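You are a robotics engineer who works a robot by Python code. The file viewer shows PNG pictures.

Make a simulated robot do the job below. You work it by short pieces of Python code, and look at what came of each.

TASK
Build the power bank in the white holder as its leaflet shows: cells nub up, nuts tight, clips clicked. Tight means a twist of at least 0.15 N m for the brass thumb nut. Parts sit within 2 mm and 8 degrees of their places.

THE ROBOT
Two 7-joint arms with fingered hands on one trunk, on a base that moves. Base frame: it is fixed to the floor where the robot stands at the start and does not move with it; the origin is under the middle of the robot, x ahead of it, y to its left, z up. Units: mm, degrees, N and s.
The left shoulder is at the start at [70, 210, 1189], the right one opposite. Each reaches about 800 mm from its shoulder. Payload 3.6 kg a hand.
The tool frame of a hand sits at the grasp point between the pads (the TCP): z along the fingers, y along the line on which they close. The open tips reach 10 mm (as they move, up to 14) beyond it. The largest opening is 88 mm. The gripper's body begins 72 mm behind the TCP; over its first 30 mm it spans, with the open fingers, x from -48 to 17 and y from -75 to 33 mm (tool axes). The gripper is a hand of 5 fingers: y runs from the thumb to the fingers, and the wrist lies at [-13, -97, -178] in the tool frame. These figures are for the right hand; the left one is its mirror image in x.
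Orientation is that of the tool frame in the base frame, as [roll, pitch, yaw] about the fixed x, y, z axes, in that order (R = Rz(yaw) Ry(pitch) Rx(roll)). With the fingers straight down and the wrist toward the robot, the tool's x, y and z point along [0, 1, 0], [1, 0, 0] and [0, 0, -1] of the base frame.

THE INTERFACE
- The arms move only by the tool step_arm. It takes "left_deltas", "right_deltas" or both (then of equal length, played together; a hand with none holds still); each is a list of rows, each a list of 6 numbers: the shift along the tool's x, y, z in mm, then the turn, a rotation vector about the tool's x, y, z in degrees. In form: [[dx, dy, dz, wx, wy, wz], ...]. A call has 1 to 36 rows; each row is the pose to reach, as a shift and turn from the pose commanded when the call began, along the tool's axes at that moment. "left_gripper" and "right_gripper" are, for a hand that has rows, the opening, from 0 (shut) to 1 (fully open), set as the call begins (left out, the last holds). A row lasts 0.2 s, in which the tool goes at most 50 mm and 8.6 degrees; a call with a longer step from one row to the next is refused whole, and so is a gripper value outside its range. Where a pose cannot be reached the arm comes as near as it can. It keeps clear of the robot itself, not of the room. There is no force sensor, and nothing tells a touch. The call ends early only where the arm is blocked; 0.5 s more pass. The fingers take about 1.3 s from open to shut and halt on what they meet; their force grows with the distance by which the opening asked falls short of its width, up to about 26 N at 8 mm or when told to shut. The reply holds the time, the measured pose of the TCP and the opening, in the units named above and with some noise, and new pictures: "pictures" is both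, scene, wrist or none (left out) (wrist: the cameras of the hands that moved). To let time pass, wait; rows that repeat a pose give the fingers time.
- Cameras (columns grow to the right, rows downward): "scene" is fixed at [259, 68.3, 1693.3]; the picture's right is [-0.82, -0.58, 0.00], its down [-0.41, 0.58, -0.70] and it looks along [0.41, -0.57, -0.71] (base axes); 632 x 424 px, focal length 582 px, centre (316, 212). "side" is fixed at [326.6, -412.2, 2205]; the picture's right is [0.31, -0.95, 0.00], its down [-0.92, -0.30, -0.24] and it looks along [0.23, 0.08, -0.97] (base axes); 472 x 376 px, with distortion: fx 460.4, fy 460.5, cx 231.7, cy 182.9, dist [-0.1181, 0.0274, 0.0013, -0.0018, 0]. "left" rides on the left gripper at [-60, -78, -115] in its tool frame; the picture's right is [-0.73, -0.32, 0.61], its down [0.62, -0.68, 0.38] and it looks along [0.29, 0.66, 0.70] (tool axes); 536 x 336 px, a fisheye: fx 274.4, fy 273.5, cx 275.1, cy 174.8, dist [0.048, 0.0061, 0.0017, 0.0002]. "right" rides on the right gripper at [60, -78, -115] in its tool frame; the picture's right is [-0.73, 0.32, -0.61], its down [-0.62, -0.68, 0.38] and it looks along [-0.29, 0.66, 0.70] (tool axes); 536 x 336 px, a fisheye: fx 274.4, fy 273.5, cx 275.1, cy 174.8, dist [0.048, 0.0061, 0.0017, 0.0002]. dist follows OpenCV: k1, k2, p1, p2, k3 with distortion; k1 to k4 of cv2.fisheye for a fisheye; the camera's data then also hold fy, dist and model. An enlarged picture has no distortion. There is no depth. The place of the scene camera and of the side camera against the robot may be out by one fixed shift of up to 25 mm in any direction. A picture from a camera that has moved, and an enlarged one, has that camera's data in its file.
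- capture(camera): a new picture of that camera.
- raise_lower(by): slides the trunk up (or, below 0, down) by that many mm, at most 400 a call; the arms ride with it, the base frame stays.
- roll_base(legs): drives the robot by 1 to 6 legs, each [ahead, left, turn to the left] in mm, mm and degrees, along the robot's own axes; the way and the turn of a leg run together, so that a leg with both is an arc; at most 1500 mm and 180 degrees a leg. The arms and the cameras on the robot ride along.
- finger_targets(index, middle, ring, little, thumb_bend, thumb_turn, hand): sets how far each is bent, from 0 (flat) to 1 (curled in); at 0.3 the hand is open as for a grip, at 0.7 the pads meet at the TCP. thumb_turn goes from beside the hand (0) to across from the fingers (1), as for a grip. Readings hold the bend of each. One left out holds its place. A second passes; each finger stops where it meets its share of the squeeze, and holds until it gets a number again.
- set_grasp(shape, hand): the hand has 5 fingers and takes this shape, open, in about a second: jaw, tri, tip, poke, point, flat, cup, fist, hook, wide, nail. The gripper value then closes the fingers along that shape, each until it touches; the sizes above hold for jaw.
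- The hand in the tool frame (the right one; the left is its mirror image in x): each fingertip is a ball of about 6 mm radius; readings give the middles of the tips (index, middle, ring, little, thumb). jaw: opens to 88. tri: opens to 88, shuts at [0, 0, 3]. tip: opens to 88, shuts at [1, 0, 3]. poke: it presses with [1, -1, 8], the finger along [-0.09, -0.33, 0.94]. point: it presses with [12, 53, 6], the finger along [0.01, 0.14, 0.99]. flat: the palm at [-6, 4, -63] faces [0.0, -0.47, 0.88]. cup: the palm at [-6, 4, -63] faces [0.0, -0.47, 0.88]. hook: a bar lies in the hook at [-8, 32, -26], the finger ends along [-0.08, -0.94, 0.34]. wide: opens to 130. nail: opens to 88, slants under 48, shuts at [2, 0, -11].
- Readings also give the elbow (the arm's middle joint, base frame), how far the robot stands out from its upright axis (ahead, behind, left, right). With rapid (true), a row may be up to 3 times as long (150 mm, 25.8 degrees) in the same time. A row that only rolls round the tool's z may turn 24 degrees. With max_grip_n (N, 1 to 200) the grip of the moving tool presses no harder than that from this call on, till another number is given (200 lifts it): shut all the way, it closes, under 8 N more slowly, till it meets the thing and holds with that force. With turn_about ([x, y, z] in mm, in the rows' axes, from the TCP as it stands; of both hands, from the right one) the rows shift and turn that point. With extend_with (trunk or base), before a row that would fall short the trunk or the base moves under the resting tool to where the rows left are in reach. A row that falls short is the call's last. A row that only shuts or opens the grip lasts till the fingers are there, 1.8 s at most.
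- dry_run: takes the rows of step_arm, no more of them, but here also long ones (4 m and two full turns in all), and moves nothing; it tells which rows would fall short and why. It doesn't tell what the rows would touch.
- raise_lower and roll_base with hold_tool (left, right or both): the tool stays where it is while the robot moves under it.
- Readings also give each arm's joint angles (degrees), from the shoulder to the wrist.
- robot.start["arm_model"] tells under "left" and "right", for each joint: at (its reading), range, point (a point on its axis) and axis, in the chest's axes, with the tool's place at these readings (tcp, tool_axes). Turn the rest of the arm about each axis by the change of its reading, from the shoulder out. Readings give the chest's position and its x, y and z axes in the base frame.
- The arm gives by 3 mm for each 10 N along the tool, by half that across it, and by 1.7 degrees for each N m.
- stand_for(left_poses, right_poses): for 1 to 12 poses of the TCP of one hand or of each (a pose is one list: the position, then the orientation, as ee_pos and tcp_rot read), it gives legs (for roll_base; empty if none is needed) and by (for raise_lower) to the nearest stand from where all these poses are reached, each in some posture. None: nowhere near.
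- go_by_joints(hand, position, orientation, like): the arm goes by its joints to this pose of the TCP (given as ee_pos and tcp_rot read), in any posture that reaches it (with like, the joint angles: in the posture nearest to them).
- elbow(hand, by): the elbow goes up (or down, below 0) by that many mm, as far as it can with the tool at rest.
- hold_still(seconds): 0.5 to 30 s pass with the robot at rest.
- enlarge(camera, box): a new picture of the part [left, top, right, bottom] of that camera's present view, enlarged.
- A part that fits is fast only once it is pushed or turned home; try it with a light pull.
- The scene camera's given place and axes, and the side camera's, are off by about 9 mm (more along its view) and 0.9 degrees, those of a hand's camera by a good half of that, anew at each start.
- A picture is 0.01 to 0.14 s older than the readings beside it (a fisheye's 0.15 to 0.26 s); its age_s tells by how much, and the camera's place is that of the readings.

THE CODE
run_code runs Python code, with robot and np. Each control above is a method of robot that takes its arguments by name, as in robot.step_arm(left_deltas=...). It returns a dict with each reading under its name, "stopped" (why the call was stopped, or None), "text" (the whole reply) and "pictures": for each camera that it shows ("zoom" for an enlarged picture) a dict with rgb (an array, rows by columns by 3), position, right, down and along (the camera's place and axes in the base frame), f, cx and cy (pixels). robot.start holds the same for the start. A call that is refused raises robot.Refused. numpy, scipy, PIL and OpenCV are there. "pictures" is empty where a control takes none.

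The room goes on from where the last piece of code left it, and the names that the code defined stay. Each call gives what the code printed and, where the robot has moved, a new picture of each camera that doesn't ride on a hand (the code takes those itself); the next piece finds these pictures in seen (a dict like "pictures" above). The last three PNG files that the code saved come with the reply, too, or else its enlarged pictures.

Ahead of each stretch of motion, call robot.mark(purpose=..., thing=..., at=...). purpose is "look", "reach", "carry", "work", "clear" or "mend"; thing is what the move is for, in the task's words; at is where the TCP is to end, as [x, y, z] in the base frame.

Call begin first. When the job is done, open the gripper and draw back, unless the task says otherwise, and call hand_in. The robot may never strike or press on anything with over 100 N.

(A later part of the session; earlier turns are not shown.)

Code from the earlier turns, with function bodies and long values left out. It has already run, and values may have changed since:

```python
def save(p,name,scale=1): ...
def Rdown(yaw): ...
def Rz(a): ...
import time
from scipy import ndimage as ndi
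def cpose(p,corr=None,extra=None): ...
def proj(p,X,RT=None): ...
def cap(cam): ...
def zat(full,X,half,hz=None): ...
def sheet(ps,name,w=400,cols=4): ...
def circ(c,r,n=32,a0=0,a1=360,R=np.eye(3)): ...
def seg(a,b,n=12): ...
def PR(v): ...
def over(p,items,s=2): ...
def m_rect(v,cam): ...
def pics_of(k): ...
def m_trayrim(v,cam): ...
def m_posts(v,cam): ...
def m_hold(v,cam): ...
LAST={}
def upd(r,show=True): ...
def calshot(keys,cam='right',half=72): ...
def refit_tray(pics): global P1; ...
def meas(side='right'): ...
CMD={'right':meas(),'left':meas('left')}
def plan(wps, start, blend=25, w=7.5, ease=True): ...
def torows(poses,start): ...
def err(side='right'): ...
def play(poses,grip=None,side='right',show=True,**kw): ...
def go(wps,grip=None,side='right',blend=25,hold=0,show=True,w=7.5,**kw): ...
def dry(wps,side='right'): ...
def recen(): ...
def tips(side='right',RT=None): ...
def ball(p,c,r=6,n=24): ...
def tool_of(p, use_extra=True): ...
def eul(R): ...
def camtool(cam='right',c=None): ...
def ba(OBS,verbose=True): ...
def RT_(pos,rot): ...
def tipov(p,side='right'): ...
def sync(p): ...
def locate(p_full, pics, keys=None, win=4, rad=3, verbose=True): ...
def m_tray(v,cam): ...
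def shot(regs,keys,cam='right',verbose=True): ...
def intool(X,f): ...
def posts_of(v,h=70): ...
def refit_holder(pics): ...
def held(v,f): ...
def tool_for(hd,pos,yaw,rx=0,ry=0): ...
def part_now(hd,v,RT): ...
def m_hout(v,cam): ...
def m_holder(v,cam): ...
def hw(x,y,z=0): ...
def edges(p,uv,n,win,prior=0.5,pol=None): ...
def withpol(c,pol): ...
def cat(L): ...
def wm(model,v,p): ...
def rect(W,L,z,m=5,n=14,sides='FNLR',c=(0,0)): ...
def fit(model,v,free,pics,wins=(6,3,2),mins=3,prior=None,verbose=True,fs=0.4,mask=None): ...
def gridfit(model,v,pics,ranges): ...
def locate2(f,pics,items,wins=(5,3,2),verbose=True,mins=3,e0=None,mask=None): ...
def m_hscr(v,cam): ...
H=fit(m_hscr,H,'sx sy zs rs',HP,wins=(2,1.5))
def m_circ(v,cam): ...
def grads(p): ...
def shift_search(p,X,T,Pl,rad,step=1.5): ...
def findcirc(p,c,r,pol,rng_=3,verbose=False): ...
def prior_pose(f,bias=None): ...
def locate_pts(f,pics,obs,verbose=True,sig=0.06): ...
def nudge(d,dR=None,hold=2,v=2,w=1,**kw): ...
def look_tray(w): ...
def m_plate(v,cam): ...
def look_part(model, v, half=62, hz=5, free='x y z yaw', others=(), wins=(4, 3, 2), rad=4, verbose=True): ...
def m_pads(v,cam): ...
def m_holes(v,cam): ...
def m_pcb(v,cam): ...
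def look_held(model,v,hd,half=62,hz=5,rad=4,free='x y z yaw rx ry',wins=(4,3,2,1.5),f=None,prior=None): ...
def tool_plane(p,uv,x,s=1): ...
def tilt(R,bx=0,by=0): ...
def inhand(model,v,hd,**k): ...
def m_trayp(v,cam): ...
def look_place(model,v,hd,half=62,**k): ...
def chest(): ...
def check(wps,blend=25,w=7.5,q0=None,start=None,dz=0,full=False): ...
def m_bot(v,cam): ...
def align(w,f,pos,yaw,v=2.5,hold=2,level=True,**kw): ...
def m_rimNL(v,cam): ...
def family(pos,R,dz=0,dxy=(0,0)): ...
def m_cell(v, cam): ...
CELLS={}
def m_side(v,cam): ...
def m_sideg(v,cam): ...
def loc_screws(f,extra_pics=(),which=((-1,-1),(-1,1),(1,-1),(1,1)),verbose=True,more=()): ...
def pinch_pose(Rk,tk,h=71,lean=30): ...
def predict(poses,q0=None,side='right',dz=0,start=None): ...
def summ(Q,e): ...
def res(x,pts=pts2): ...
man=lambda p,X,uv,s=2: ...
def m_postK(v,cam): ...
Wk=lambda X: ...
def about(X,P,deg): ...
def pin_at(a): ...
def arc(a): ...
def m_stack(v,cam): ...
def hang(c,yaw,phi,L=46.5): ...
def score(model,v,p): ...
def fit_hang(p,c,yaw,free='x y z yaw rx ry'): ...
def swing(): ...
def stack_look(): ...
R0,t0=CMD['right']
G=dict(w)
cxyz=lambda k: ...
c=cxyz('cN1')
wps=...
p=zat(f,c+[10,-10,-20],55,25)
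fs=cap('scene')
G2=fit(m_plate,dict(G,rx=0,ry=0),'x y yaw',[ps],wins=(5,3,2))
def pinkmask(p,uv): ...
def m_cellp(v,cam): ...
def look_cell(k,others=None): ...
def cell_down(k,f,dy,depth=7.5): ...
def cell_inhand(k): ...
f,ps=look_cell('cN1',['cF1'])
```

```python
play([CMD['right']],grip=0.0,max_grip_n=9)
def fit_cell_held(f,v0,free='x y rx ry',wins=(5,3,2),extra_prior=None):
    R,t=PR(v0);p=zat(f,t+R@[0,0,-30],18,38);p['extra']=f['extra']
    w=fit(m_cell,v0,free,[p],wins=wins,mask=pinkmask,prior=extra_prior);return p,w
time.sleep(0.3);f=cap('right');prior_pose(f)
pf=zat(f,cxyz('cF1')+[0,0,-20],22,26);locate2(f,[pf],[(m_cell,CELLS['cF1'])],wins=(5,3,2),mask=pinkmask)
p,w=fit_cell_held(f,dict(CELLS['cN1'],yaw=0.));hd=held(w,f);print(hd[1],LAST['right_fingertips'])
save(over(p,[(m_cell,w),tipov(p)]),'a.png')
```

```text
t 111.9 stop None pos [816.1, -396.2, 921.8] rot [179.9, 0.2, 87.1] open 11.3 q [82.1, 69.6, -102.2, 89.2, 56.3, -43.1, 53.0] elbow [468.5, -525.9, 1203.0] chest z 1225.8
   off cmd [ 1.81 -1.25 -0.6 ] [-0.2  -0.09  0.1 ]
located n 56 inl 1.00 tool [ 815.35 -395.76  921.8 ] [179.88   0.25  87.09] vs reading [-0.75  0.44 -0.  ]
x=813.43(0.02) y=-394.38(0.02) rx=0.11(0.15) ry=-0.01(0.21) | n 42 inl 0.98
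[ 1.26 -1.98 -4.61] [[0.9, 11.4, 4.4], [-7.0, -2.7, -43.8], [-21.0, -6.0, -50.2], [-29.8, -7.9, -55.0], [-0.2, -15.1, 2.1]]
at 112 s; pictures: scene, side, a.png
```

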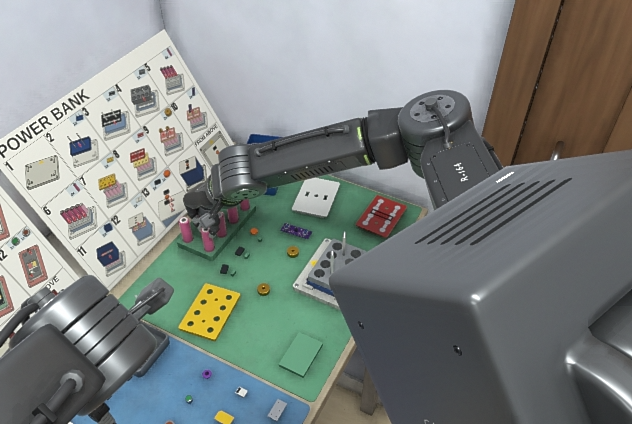

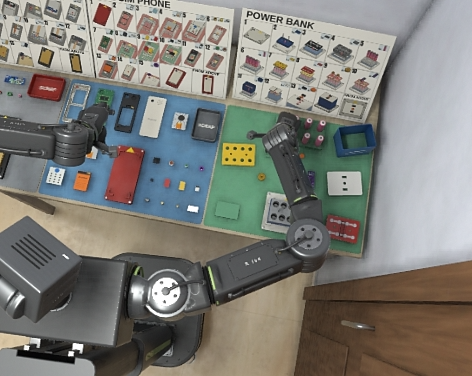

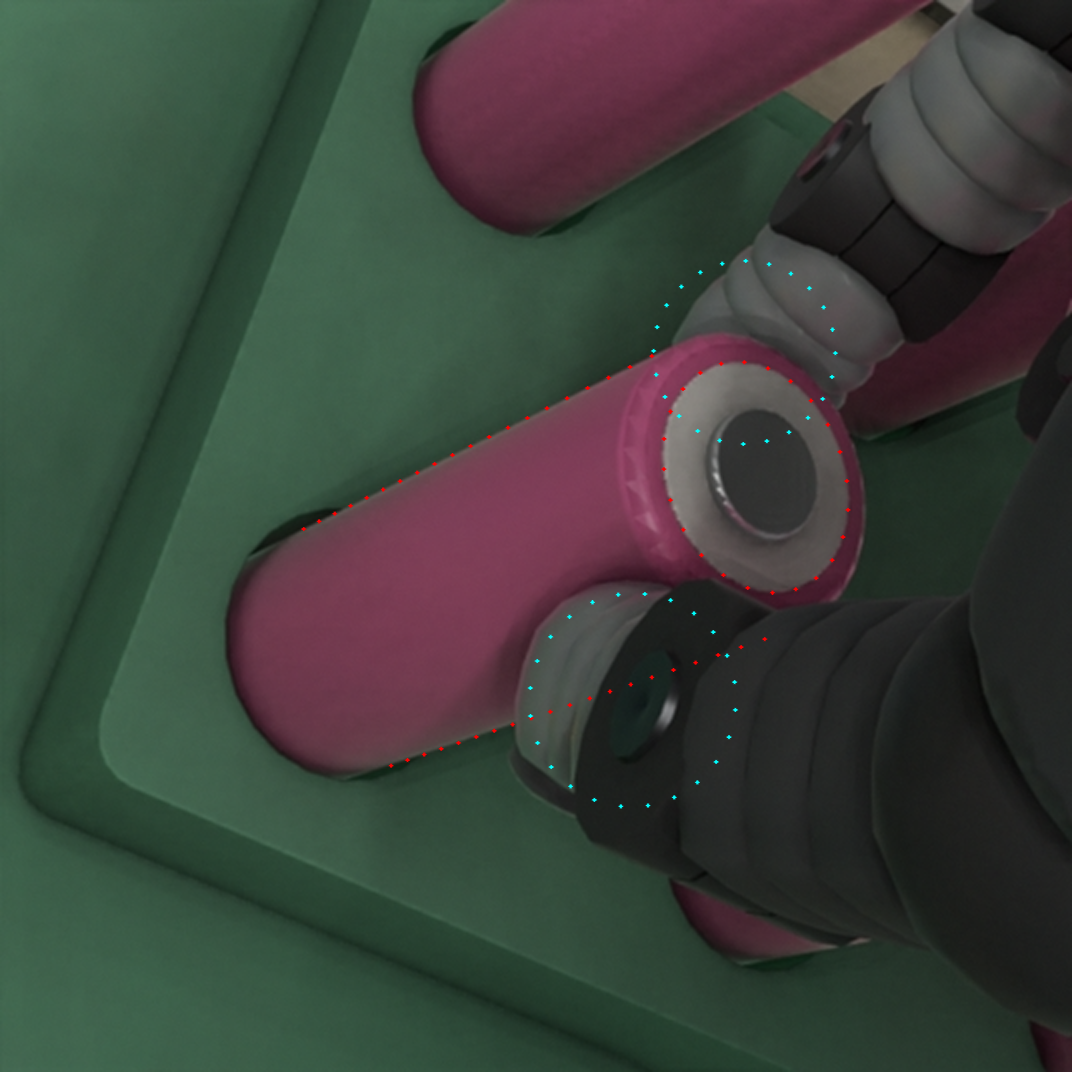

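```python
sync(f);R0,t0=CMD['right']
def gw(lx,ly,z=0): R,t=PR(G);return R@np.array([lx,ly,z])+t
G.update(x=592.6,y=-482.2,z=896.5,yaw=6.95,rx=0,ry=0)
hp=gw(18,34.5);P=hp+[0,0,65+6]-R0@hd[1]
wps=[(t0+[0,0,18],None,8),(t0+[-4,0,56],None,18),(P+[14,5,12],None,35),(P,None,10)]
check(wps,blend=15)
robot.mark(purpose='carry',thing='cell 1',at=list(map(float,P)))
go(wps,blend=15,hold=2)
time.sleep(0.3);f=cap('right');obs=loc_screws(f)
pg=zat(f,gw(0,0),62,5);pg['extra']=f['extra'];G3=fit(m_plate,G,'x y z yaw',[pg],wins=(5,3,2))
v0=part_now(hd,w,tool_of(f));v0.update(bot=0)
p,w2=fit_cell_held(f,v0,wins=(14,8,4,2));R,t=PR(w2);print('bottom',t+R@[0,0,-65],'hole',hp)
save(over(p,[(m_cell,dict(w2,bot=1)),(m_plate,G3)]),'a.png');save(over(pg,[(m_plate,G3),tipov(pg)]),'b.png')
fs=cap('scene');ps=zat(fs,hp+[0,0,30],25,45);save(over(ps,[(m_cell,dict(w2,bot=1)),(m_plate,G3)]),'c.png');print(LAST['right_fingertips'])
```

```text
rows 13 min|q6| 43 max step 8 margin 12 err 0.0 end q [  85.  110. -105.  132.   48.  -47.   53.] elbow [ 265. -588. 1226.]
t 115.1 stop None pos [606.5, -446.1, 964.6] rot [179.9, 0.2, 87.1] open 12.4 q [83.9, 111.1, -102.7, 132.5, 49.0, -48.1, 52.4] elbow [259.6, -588.1, 1225.0] chest z 1221.2
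   off cmd [-1.72  1.05  1.7 ] [0.05 0.02 0.01]
(-1, 1) r 2.89 q 0.67; (1, -1) r 12.93 q 0.04; (1, 1) r 3.03 q 0.96; pts 2 max res 0.00 tool [ 607.35 -446.51  964.56] [179.9    0.15  87.17] vs reading [ 0.85 -0.41 -0.04]
x=592.73(0.02) y=-482.12(0.04) z=897.10(0.07) yaw=7.00(0.03) | n 175 inl 0.89
x=605.46(0.03) y=-444.06(0.02) rx=0.85(0.15) ry=1.25(0.22) | n 42 inl 0.93
bottom [ 604.05 -443.1   904.18] hole [ 606.29 -445.78  896.5 ]
[[-0.2, 9.3, 4.0], [-6.9, -1.6, -49.4], [-21.8, -4.3, -55.2], [-30.5, -5.2, -59.7], [1.7, -15.0, 1.7]]
at 115 s; pictures: scene, side, a.png, b.png, c.png
```

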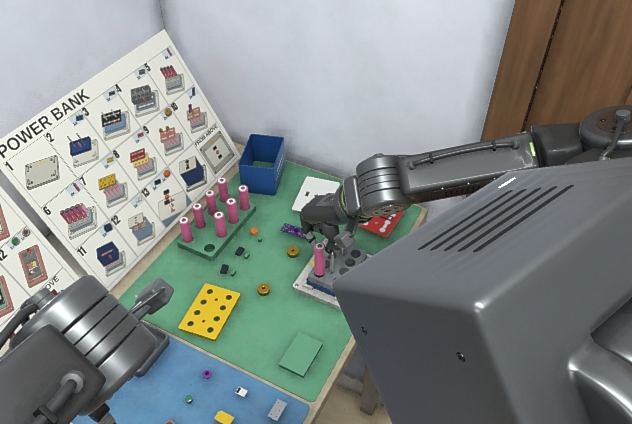

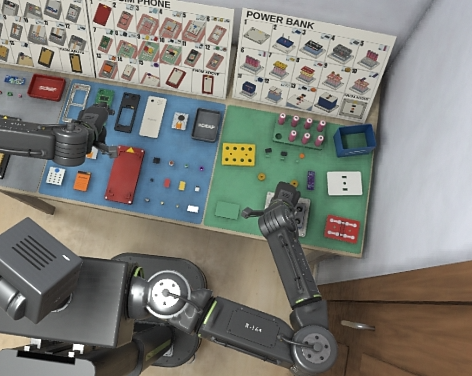

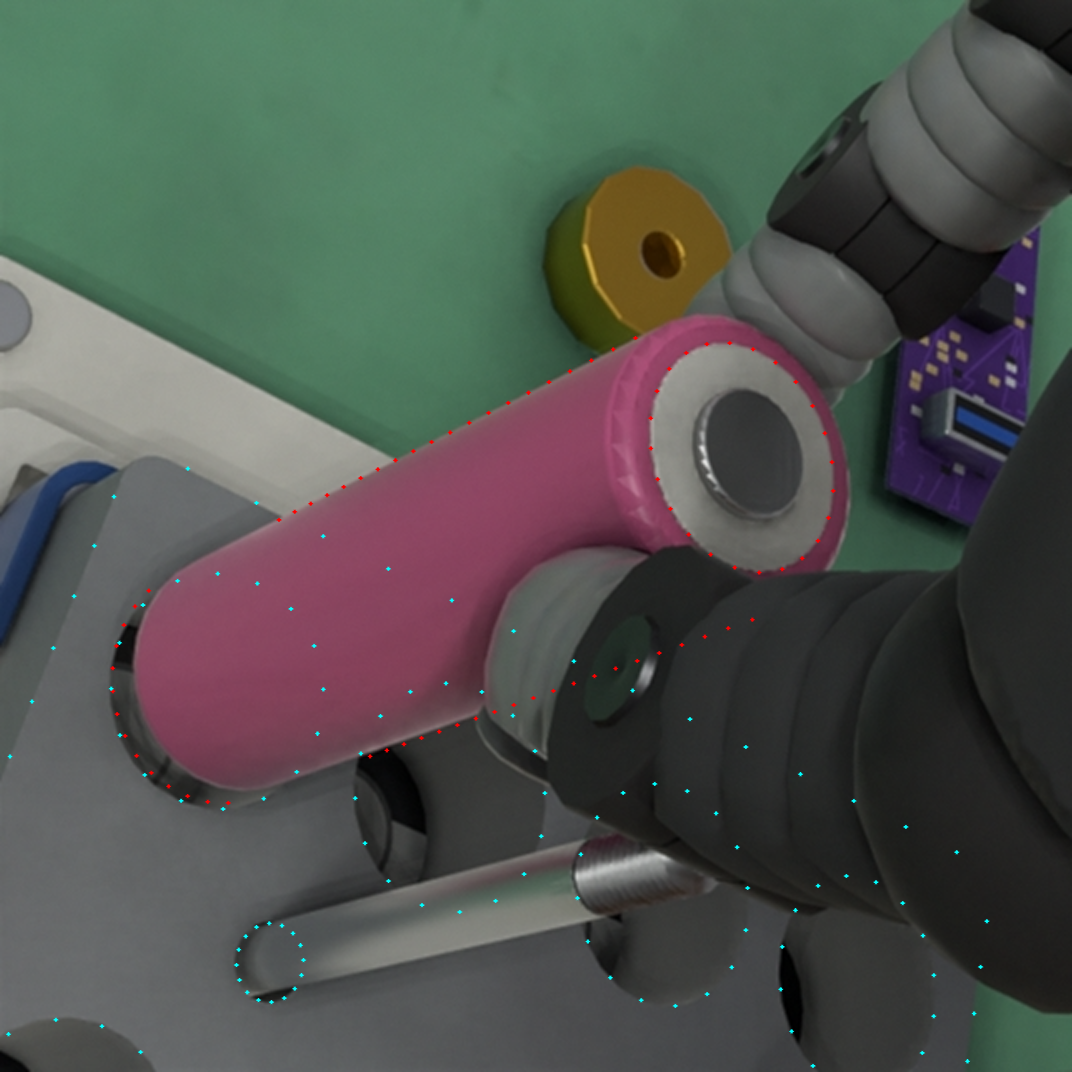

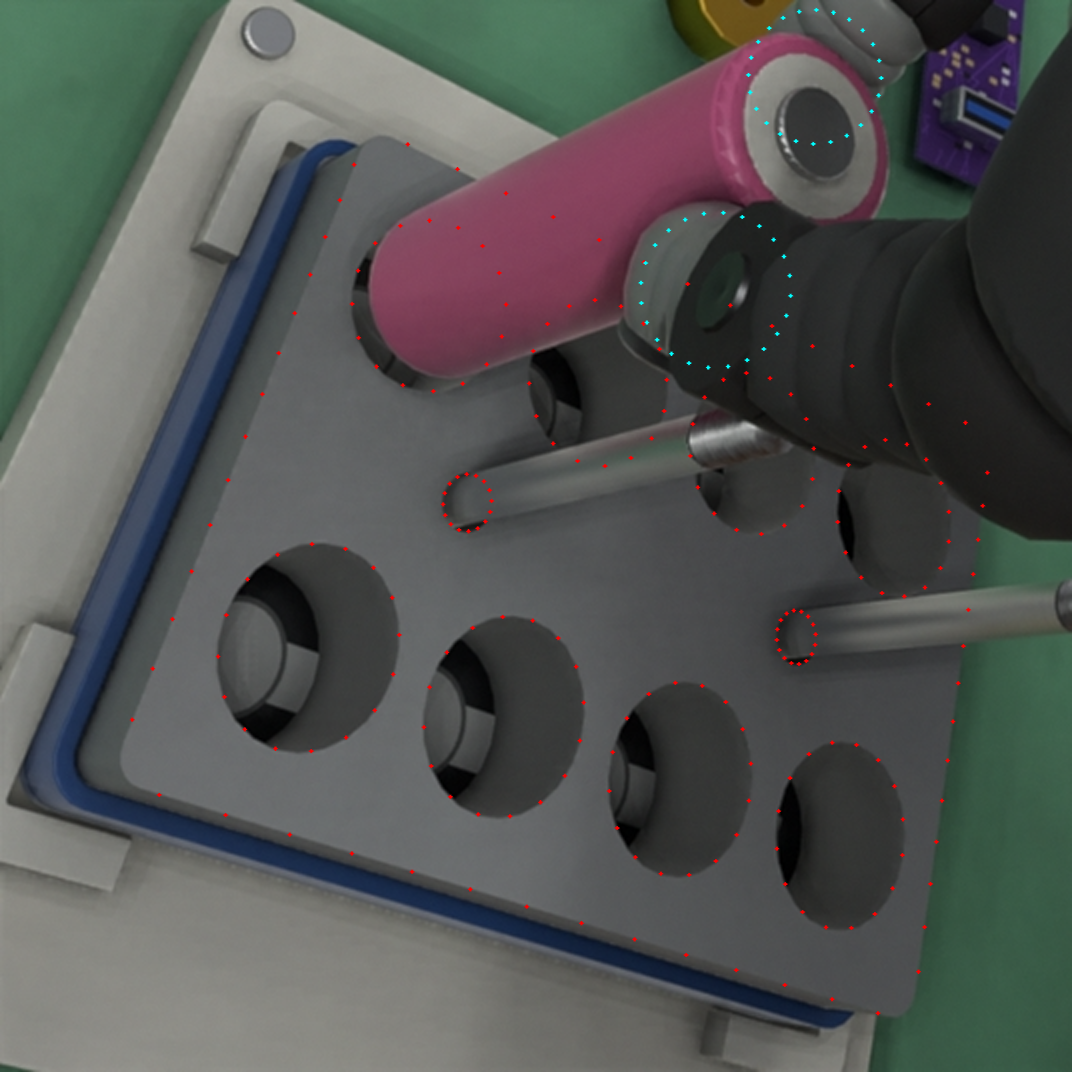

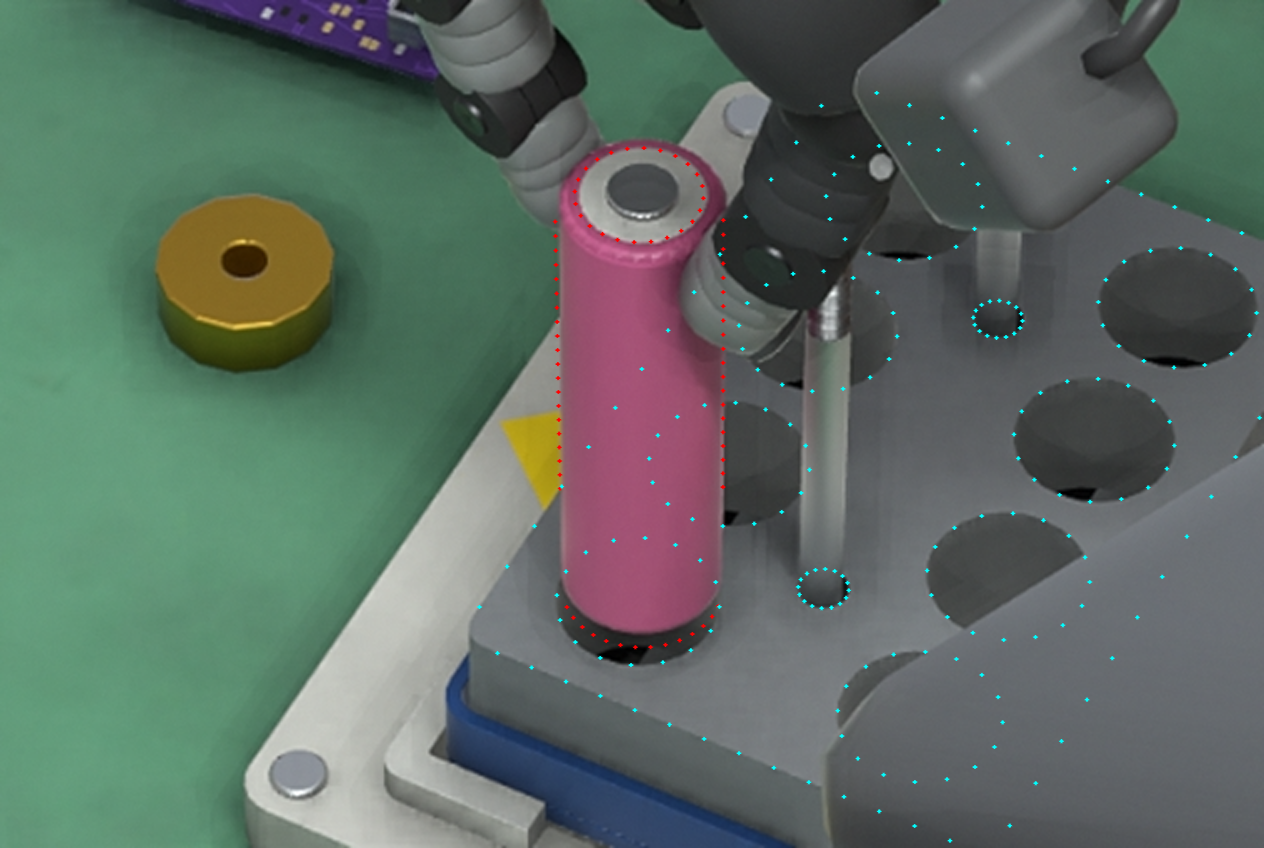

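```python
def m_cell2(v,cam):
    # cell with rounded ends; origin at the middle of the top face
    a=np.degrees(np.arctan2(cam[1],cam[0]));L=[withpol(circ((0,0,0),v['rw'],24),(0,-1,-0.6))]
    d=np.hypot(cam[0],cam[1]);bb=np.arccos(v['r']/d);ar=np.radians(a);e=v.get('e',1.0)
    for s in(1,-1):
        x,y=v['r']*np.cos(ar+s*bb),v['r']*np.sin(ar+s*bb);L.append(seg((x,y,-3),(x,y,-v.get('vis',60)),24))
    def rim(z,sg,a0,a1,n):
        X,T=circ((0,0,z),v['r']-e,n,a0,a1);vw=cam-X;N=np.cross(T,vw);N/=np.linalg.norm(N,axis=1)[:,None];N*=np.sign((N[:,:2]*X[:,:2]).sum(1))[:,None];return X+e*N,T
    if v.get('topr',1): L.append(rim(-e,1,a+110,a+250,14))
    if v.get('bot',1): L.append(rim(-v['len']+e,-1,a-72,a+72,24))
    return cat(L)
va=dict(w2,bot=0,e=1.0,len=64.05,rx=0,ry=0)
va=fit(m_cell2,va,'x y e r rx ry',[p],wins=(5,3,2),mask=pinkmask)
vb=fit(m_cell2,dict(va,bot=1),'x y rx ry',[p],wins=(14,7,3,2),mask=pinkmask);R,t=PR(vb);print('bottom',t+R@[0,0,-64.05],'hole',PR(G3)[0]@[18,34.5,0]+PR(G3)[1])
save(over(p,[(m_cell2,vb),(m_plate,G3)]),'a.png')
fl=cap('left');save(over(fl,[(m_plate,G3)]),'b.png');print(proj(fl,hp))
vs=fit(m_cell2,vb,'x y rx ry',[ps],wins=(5,3,2),mask=pinkmask);Gs=fit(m_plate,G3,'x y',[ps],wins=(5,3,2));R,t=PR(vs);print('scene bottom',t+R@[0,0,-64.05])
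```

```text
x=605.44(0.03) y=-444.10(0.03) e=1.58(0.12) r=9.20(0.04) rx=0.91(0.17) ry=1.39(0.24) | n 60 inl 0.97
x=605.36(0.03) y=-444.09(0.02) rx=0.49(0.03) ry=0.43(0.04) | n 86 inl 0.83
bottom [ 604.89 -443.55  905.11] hole [ 606.39 -445.69  897.1 ]
[[656.34 114.52]]
x=605.06(0.03) y=-444.30(0.03) rx=0.68(0.05) ry=0.54(0.05) | n 99 inl 0.91
x=592.77(0.02) y=-482.18(0.02) | n 135 inl 0.86
scene bottom [ 604.46 -443.54  905.12]
at 115 s; pictures: a.png, b.png
```

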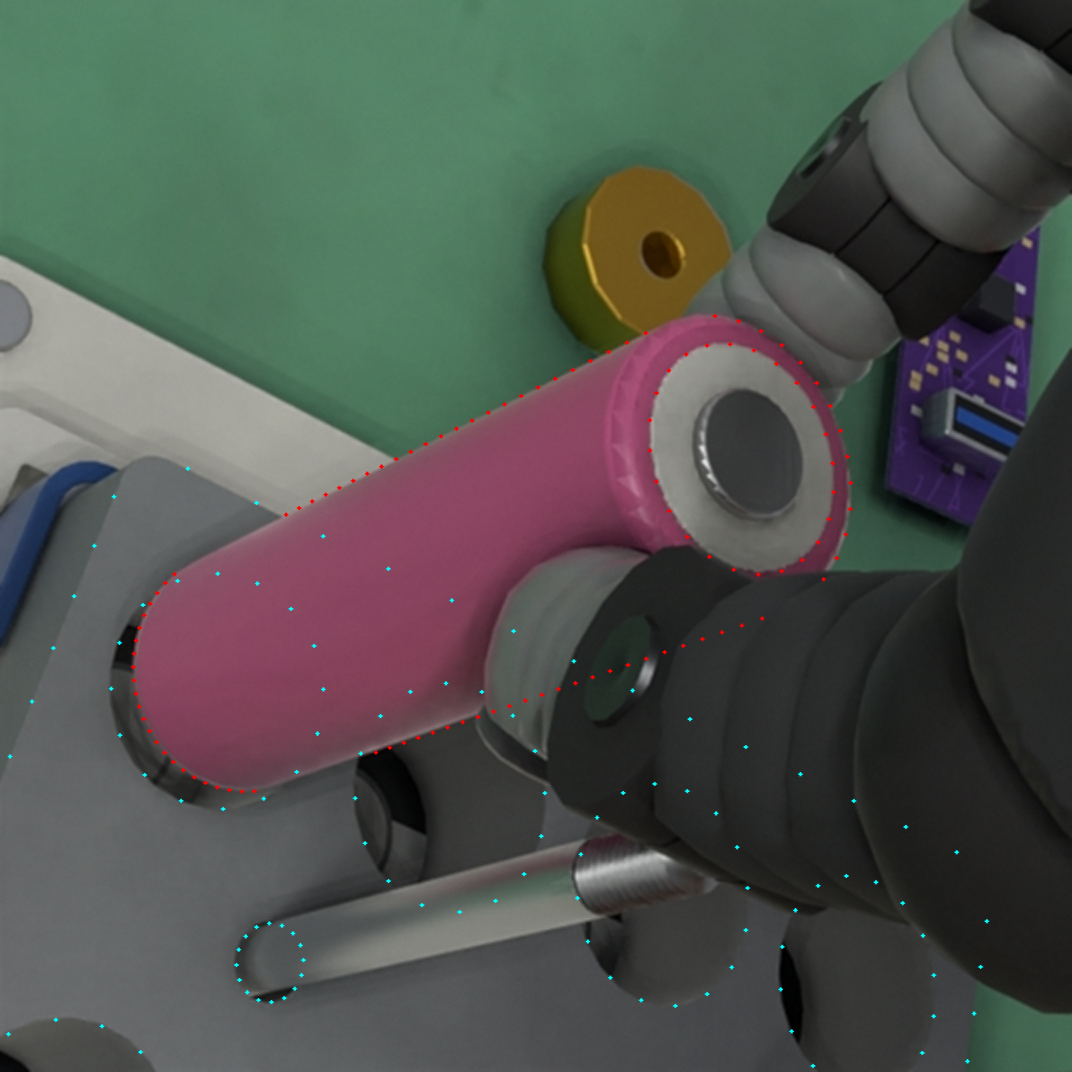

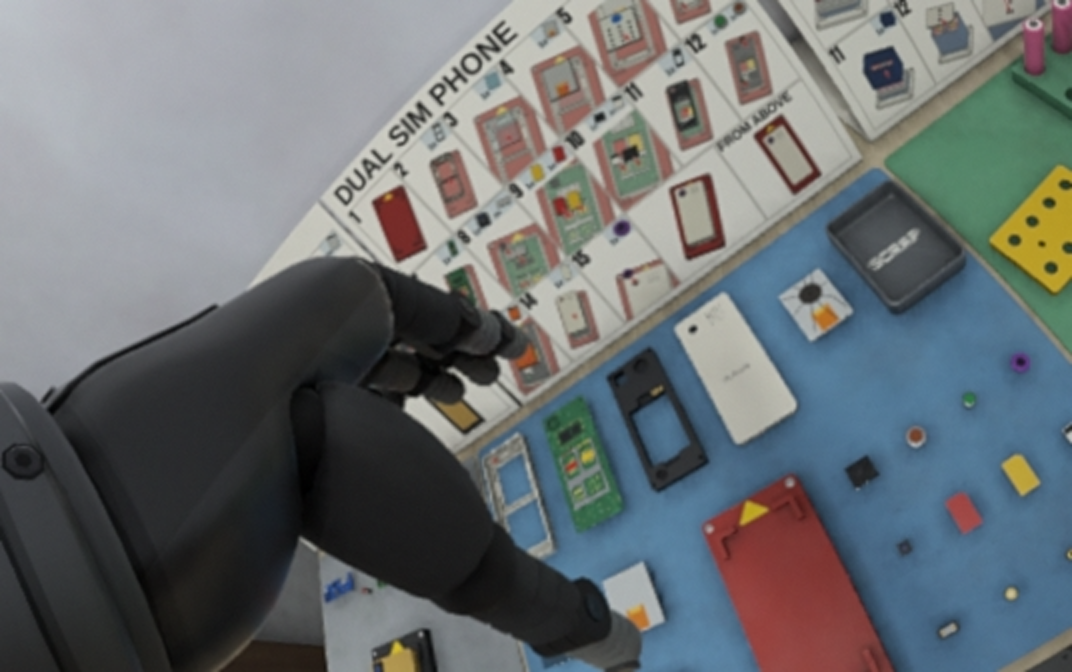

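```python
CV=dict(vb,rx=0.,ry=0.,yaw=0.,e=1.5,r=9.15,rw=7.0,len=64.05,bot=1)
def look_ins(lx,ly,hd,vis=60,bot=1,wins=(14,7,3,2),verbose=False):
    time.sleep(0.3);f=cap('right');prior_pose(f)
    pg=zat(f,gw(0,0),62,5);pg['extra']=f['extra'];c=gw(0,0);d=np.linalg.norm(c-pg['position'])
    D=shift_search(pg,*wm(m_plate,G,pg),4*pg['f']/d);e=f['extra'].copy();e[3:5]-=D/pg['f']*((c-cpose(pg)[1])@cpose(pg)[0])[2]
    nopink=lambda p,uv:~pinkmask(p,uv)
    locate2(f,[pg],[(m_plate,G)],e0=e,wins=(4,3,2),mask=nopink)
    v0=part_now(hd,dict(CV,vis=vis,bot=bot),tool_of(f));R,t=PR(v0);p=zat(f,t+R@[0,0,-30],20,40);p['extra']=f['extra']
    w=fit(m_cell2,v0,'x y rx ry',[p],wins=wins,mask=pinkmask);R,t=PR(w);bt=t+R@[0,0,-64.05];dd=gw(lx,ly)-bt
    print('top',t.round(2),'hole-foot',dd.round(2),'open',LAST['right_opening']);return f,p,pg,w,dd
G.update(x=592.7,y=-482.15,z=896.8,yaw=7.0)
sync(f);hd=held(vb,f)
robot.mark(purpose='carry',thing='cell 1',at=[608.8,-448.6,958.5])
nudge([1.5,-2.14,-6.0],v=3,hold=2)
f,p,pg,w,dd=look_ins(18,34.5,hd)
save(over(p,[(m_cell2,w),(m_plate,G)]),'a.png')
```

```text
t 116.4 stop None pos [608.2, -448.7, 958.5] rot [-180.0, 0.2, 87.1] open 12.4 q [83.4, 110.6, -103.8, 131.5, 48.0, -46.9, 52.8] elbow [260.4, -585.7, 1222.1] chest z 1221.2
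   off cmd [-0.65 -0.05 -0.06] [-0.05  0.1  -0.07]
located n 157 inl 0.91 tool [ 607.98 -449.04  957.09] [179.97   0.1   87.19] vs reading [-0.22 -0.34 -1.41]
x=606.23(0.02) y=-447.26(0.02) rx=0.33(0.05) ry=1.35(0.04) | n 84 inl 0.81
top [ 606.23 -447.26  961.7 ] hole-foot [ 1.64  1.18 -0.87] open 12.4
at 116 s; pictures: scene, side, a.png
```

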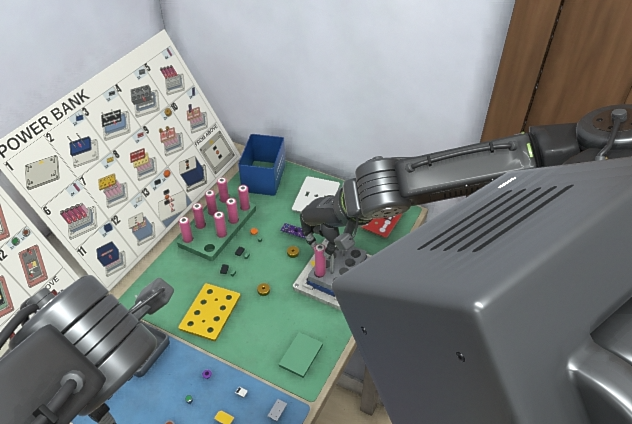

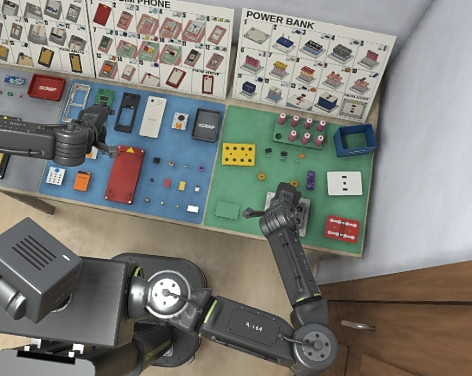

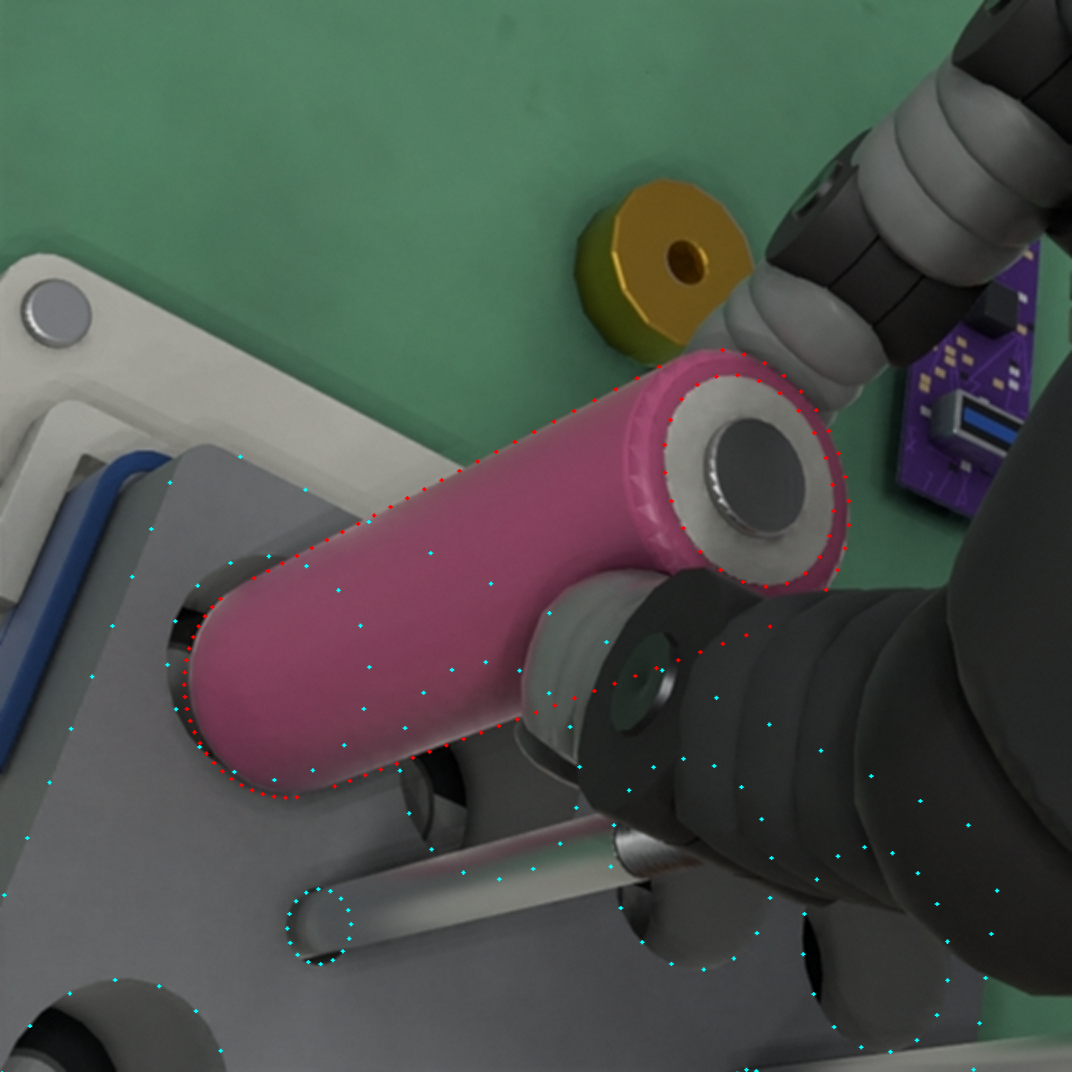

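```python
def m_cell2(v,cam):
    a=np.degrees(np.arctan2(cam[1],cam[0]));L=[withpol(circ((0,0,0),v['rw'],24),(0,-1,-0.6))];PK=(-1,1,0)
    d=np.hypot(cam[0],cam[1]);bb=np.arccos(v['r']/d);ar=np.radians(a);e=v.get('e',1.0)
    for s in(1,-1):
        x,y=v['r']*np.cos(ar+s*bb),v['r']*np.sin(ar+s*bb);A,B=(x,y,-3),(x,y,-v.get('vis',60));L.append(withpol(seg(B,A,24) if s>0 else seg(A,B,24),PK))
    def rim(z,a0,a1,n):
        X,T=circ((0,0,z),v['r']-e,n,a0,a1);vw=cam-X;N=np.cross(T,vw);N/=np.linalg.norm(N,axis=1)[:,None];N*=np.sign((N[:,:2]*X[:,:2]).sum(1))[:,None];return withpol((X+e*N,T),PK)
    if v.get('topr',1): L.append(rim(-e,a+110,a+250,14))
    if v.get('bot',1): L.append(rim(-v['len']+e,a-72,a+72,24))
    return cat(L)
for i in range(3):
    f,p,pg,w,dd=look_ins(18,34.5,hd);print(LAST['right_ee_pos'],f['position'])
save(over(p,[(m_cell2,w),(m_plate,G)]),'a.png');save(over(pg,[(m_plate,G),(m_holder,H)]),'b.png')
fs=cap('scene');ps=zat(fs,hp+[0,0,30],25,45);vs=fit(m_cell2,w,'x y rx ry',[ps],wins=(5,3,2),mask=pinkmask);Gs=fit(m_plate,G,'x y',[ps],wins=(5,3,2));R,t=PR(vs);print('scene hole-foot',PR(Gs)[0]@[18,34.5,0]+PR(Gs)[1]-(t+R@[0,0,-64.05]))
```

```text
located n 157 inl 0.92 tool [ 607.98 -449.03  957.1 ] [179.97   0.1   87.19] vs reading [-0.22 -0.33 -1.4 ]
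x=606.10(0.03) y=-447.25(0.03) rx=-0.01(0.04) ry=0.61(0.04) | n 91 inl 0.81
top [ 606.1  -447.25  961.71] hole-foot [ 0.94  1.54 -0.87] open 12.4
[608.2, -448.7, 958.5] [ 531.9 -384.8 1072.1]
located n 157 inl 0.91 tool [ 607.98 -449.04  957.09] [179.97   0.1   87.19] vs reading [-0.22 -0.34 -1.41]
x=606.11(0.03) y=-447.26(0.03) rx=-0.01(0.04) ry=0.63(0.04) | n 90 inl 0.81
top [ 606.11 -447.26  961.7 ] hole-foot [ 0.95  1.56 -0.86] open 12.4
[608.2, -448.7, 958.5] [ 531.9 -384.8 1072.1]
located n 156 inl 0.91 tool [ 607.98 -449.04  957.09] [179.97   0.1   87.19] vs reading [-0.22 -0.34 -1.41]
x=606.11(0.03) y=-447.26(0.03) rx=0.00(0.04) ry=0.62(0.04) | n 91 inl 0.77
top [ 606.11 -447.26  961.7 ] hole-foot [ 0.95  1.55 -0.86] open 12.4
[608.2, -448.7, 958.5] [ 531.9 -384.8 1072.1]
x=606.61(0.03) y=-447.42(0.03) rx=0.07(0.05) ry=0.86(0.05) | n 101 inl 0.90
x=592.90(0.02) y=-482.38(0.02) | n 131 inl 0.84
scene hole-foot [ 0.91  1.39 -0.86]
at 116 s; pictures: a.png, b.png
```

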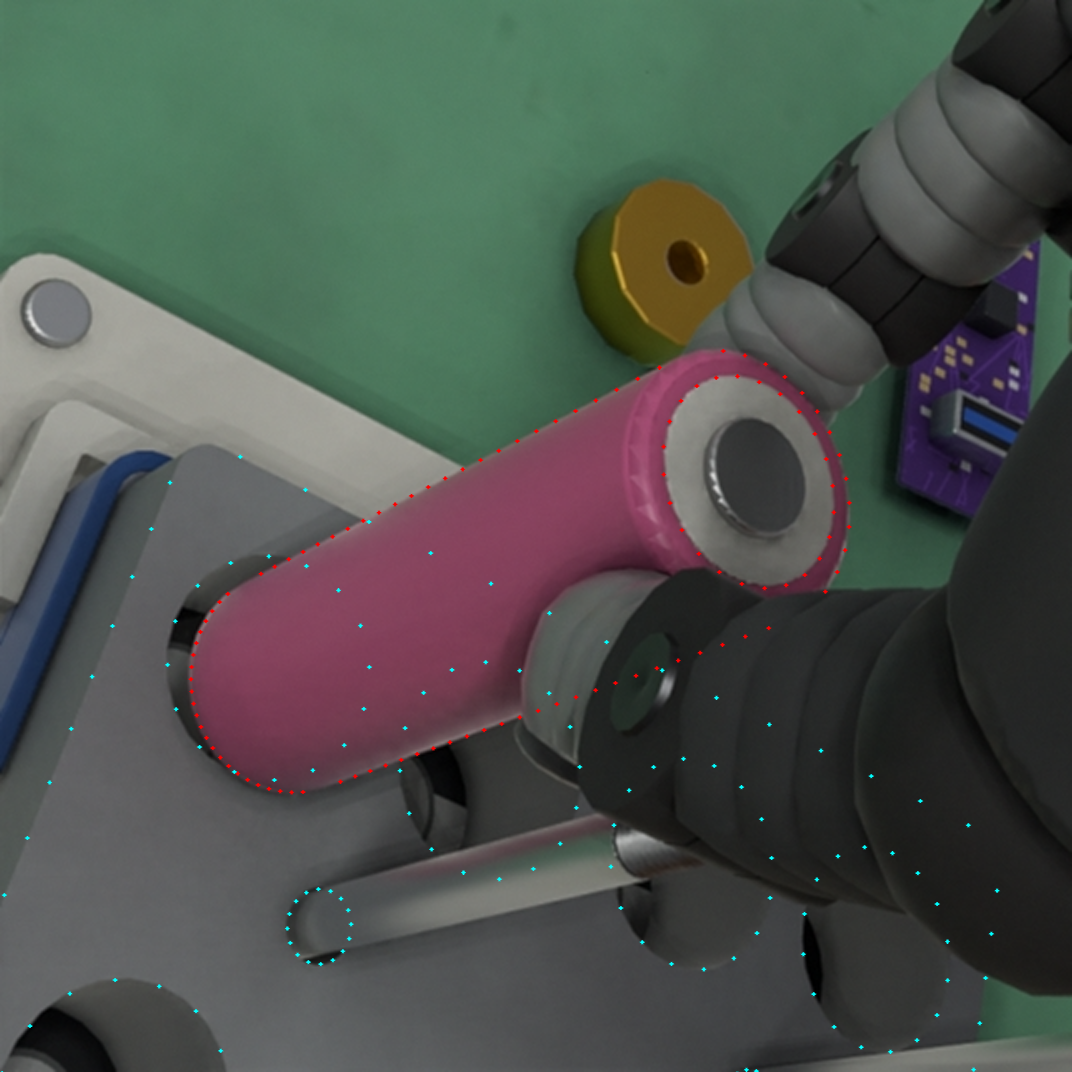

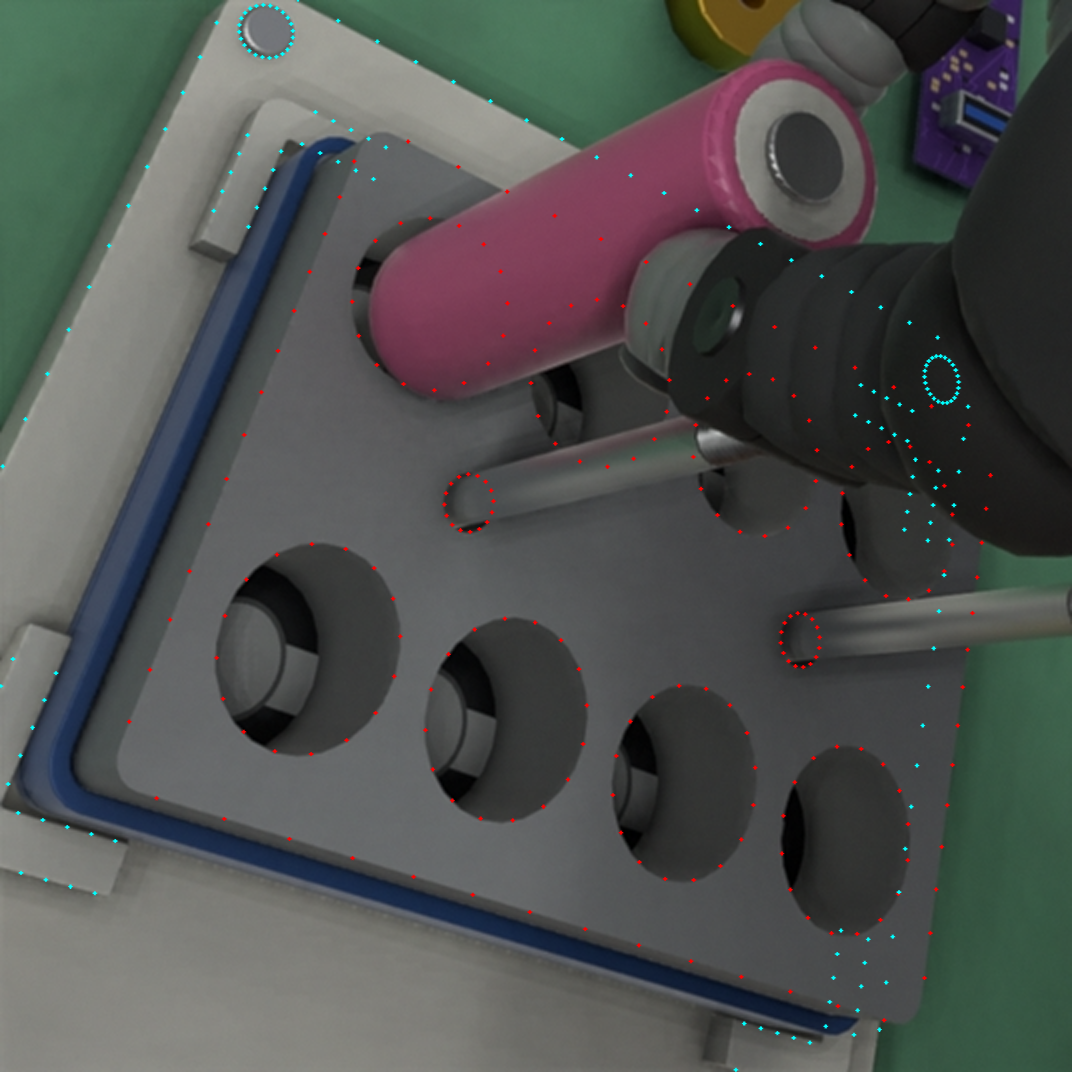

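```python
sync(f);hd=held(w,f);R0,t0=CMD['right'];d=np.array([0.9,1.45,0])
robot.mark(purpose='carry',thing='cell 1',at=list(map(float,t0+d-[0,0,4])))
play([(R0,t0+d),(R0,t0+d),(R0,t0+d-[0,0,1]),(R0,t0+d-[0,0,2]),(R0,t0+d-[0,0,3]),(R0,t0+d-[0,0,4]),(R0,t0+d-[0,0,4])])
f,p,pg,w,dd=look_ins(18,34.5,hd,vis=55,bot=0)
save(over(p,[(m_cell2,w),(m_plate,G)]),'a.png');print(held(w,f)[1],hd[1],LAST['right_fingertips'])
fs=cap('scene');ps=zat(fs,hp+[0,0,30],25,45);save(ps,'b.png',1.5)
```

```text
t 118.1 stop None pos [609.5, -448.0, 954.0] rot [179.9, 0.2, 87.1] open 12.4 q [83.3, 110.0, -104.5, 131.3, 46.8, -46.5, 53.9] elbow [266.1, -589.1, 1226.5] chest z 1221.2
   off cmd [ 0.62 -0.41  0.91] [-0.1  -0.06 -0.09]
located n 149 inl 0.89 tool [ 608.96 -447.77  953.62] [179.88   0.14  87.48] vs reading [-0.54  0.23 -0.38]
x=607.18(0.02) y=-446.09(0.02) rx=0.84(0.13) ry=1.59(0.18) | n 66 inl 0.88
top [ 607.18 -446.09  958.23] hole-foot [ 0.97 -0.55  2.59] open 12.4
[ 1.59 -1.84 -4.61] [ 1.68 -1.96 -4.61] [[-0.2, 9.3, 4.0], [-6.9, -1.6, -49.4], [-21.8, -4.3, -55.2], [-30.5, -5.2, -59.7], [0.8, -15.7, 1.5]]
at 118 s; pictures: scene, side, a.png, b.png
```

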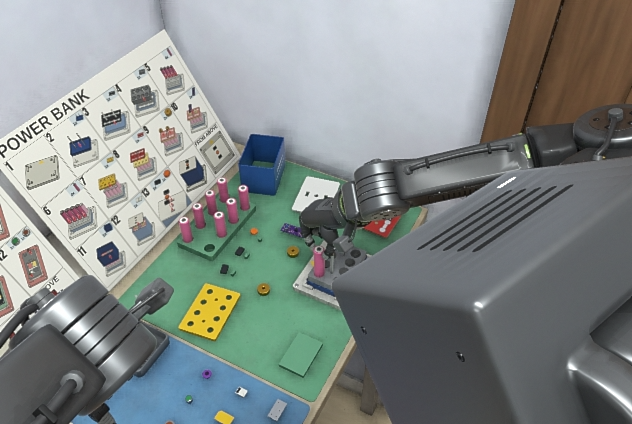

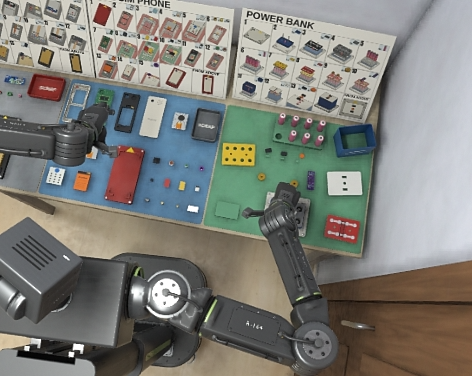

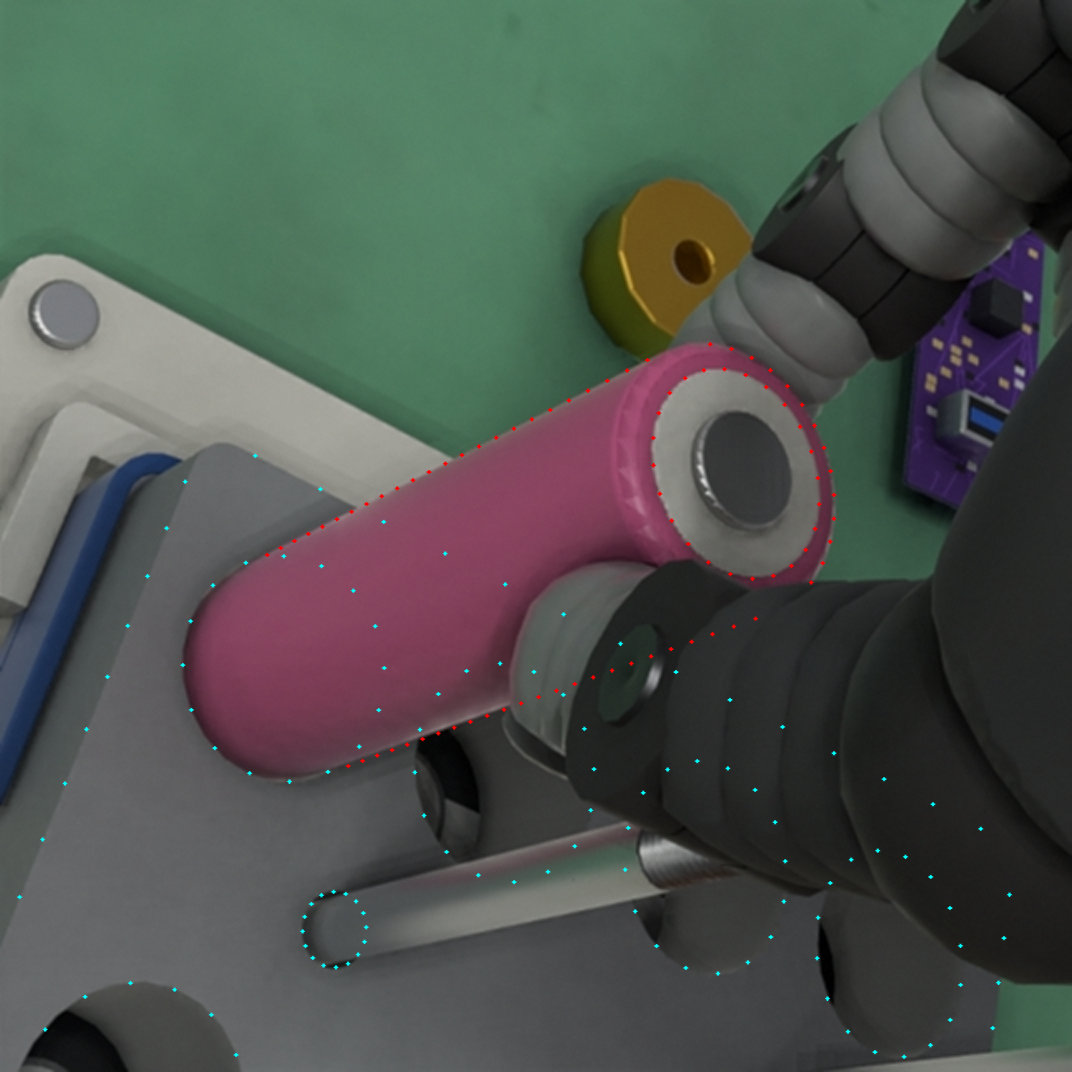

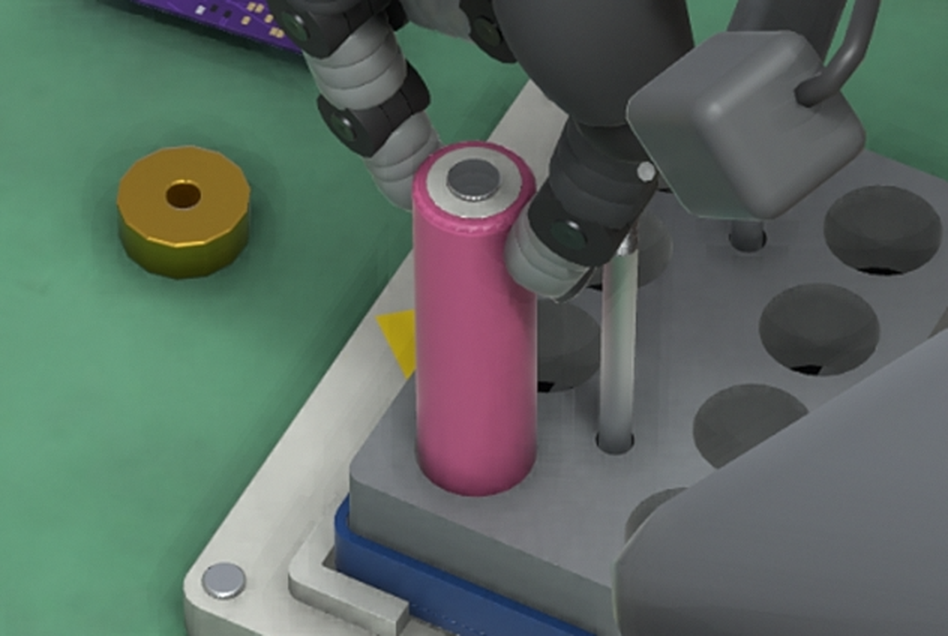

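```python
sync(f);R0,t0=CMD['right'];tp=np.array([w['x'],w['y'],w['z']]);d=gw(18,34.5)-tp;d[2]=941.0-tp[2]
robot.mark(purpose='carry',thing='cell 1',at=list(map(float,t0+d)))
go([(t0+d*[1,1,0.2],None,3),(t0+d,None,4)],blend=2,hold=1)
f,p,pg,w,dd=look_ins(18,34.5,hd,vis=40,bot=0)
save(over(p,[(m_cell2,w),(m_plate,G)]),'a.png');print(held(w,f)[1],hd[1],LAST['right_fingertips'])
fs=cap('scene');ps=zat(fs,hp+[0,0,30],35,45);save(ps,'b.png',1.5)
```

```text
t 119.7 stop None pos [607.5, -447.8, 935.0] rot [179.9, 0.2, 87.1] open 12.4 q [82.6, 108.7, -107.5, 130.2, 42.5, -44.4, 57.2] elbow [271.4, -589.8, 1224.9] chest z 1221.2
   off cmd [-0.64 -0.41 -1.4 ] [-0.05  0.02 -0.38]
located n 141 inl 0.91 tool [ 608.02 -446.93  936.69] [179.85   0.02  86.97] vs reading [0.52 0.87 1.69]
x=606.21(0.02) y=-446.19(0.02) rx=0.67(0.12) ry=1.01(0.17) | n 65 inl 0.92
top [ 606.21 -446.19  941.3 ] hole-foot [ 1.28 -0.28 19.54] open 12.4
[ 0.63 -1.83 -4.61] [ 1.68 -1.96 -4.61] [[-0.2, 9.3, 4.0], [-6.9, -1.6, -49.4], [-21.8, -4.3, -55.2], [-30.5, -5.2, -59.7], [0.4, -15.0, 2.8]]
at 120 s; pictures: scene, side, a.png, b.png
```

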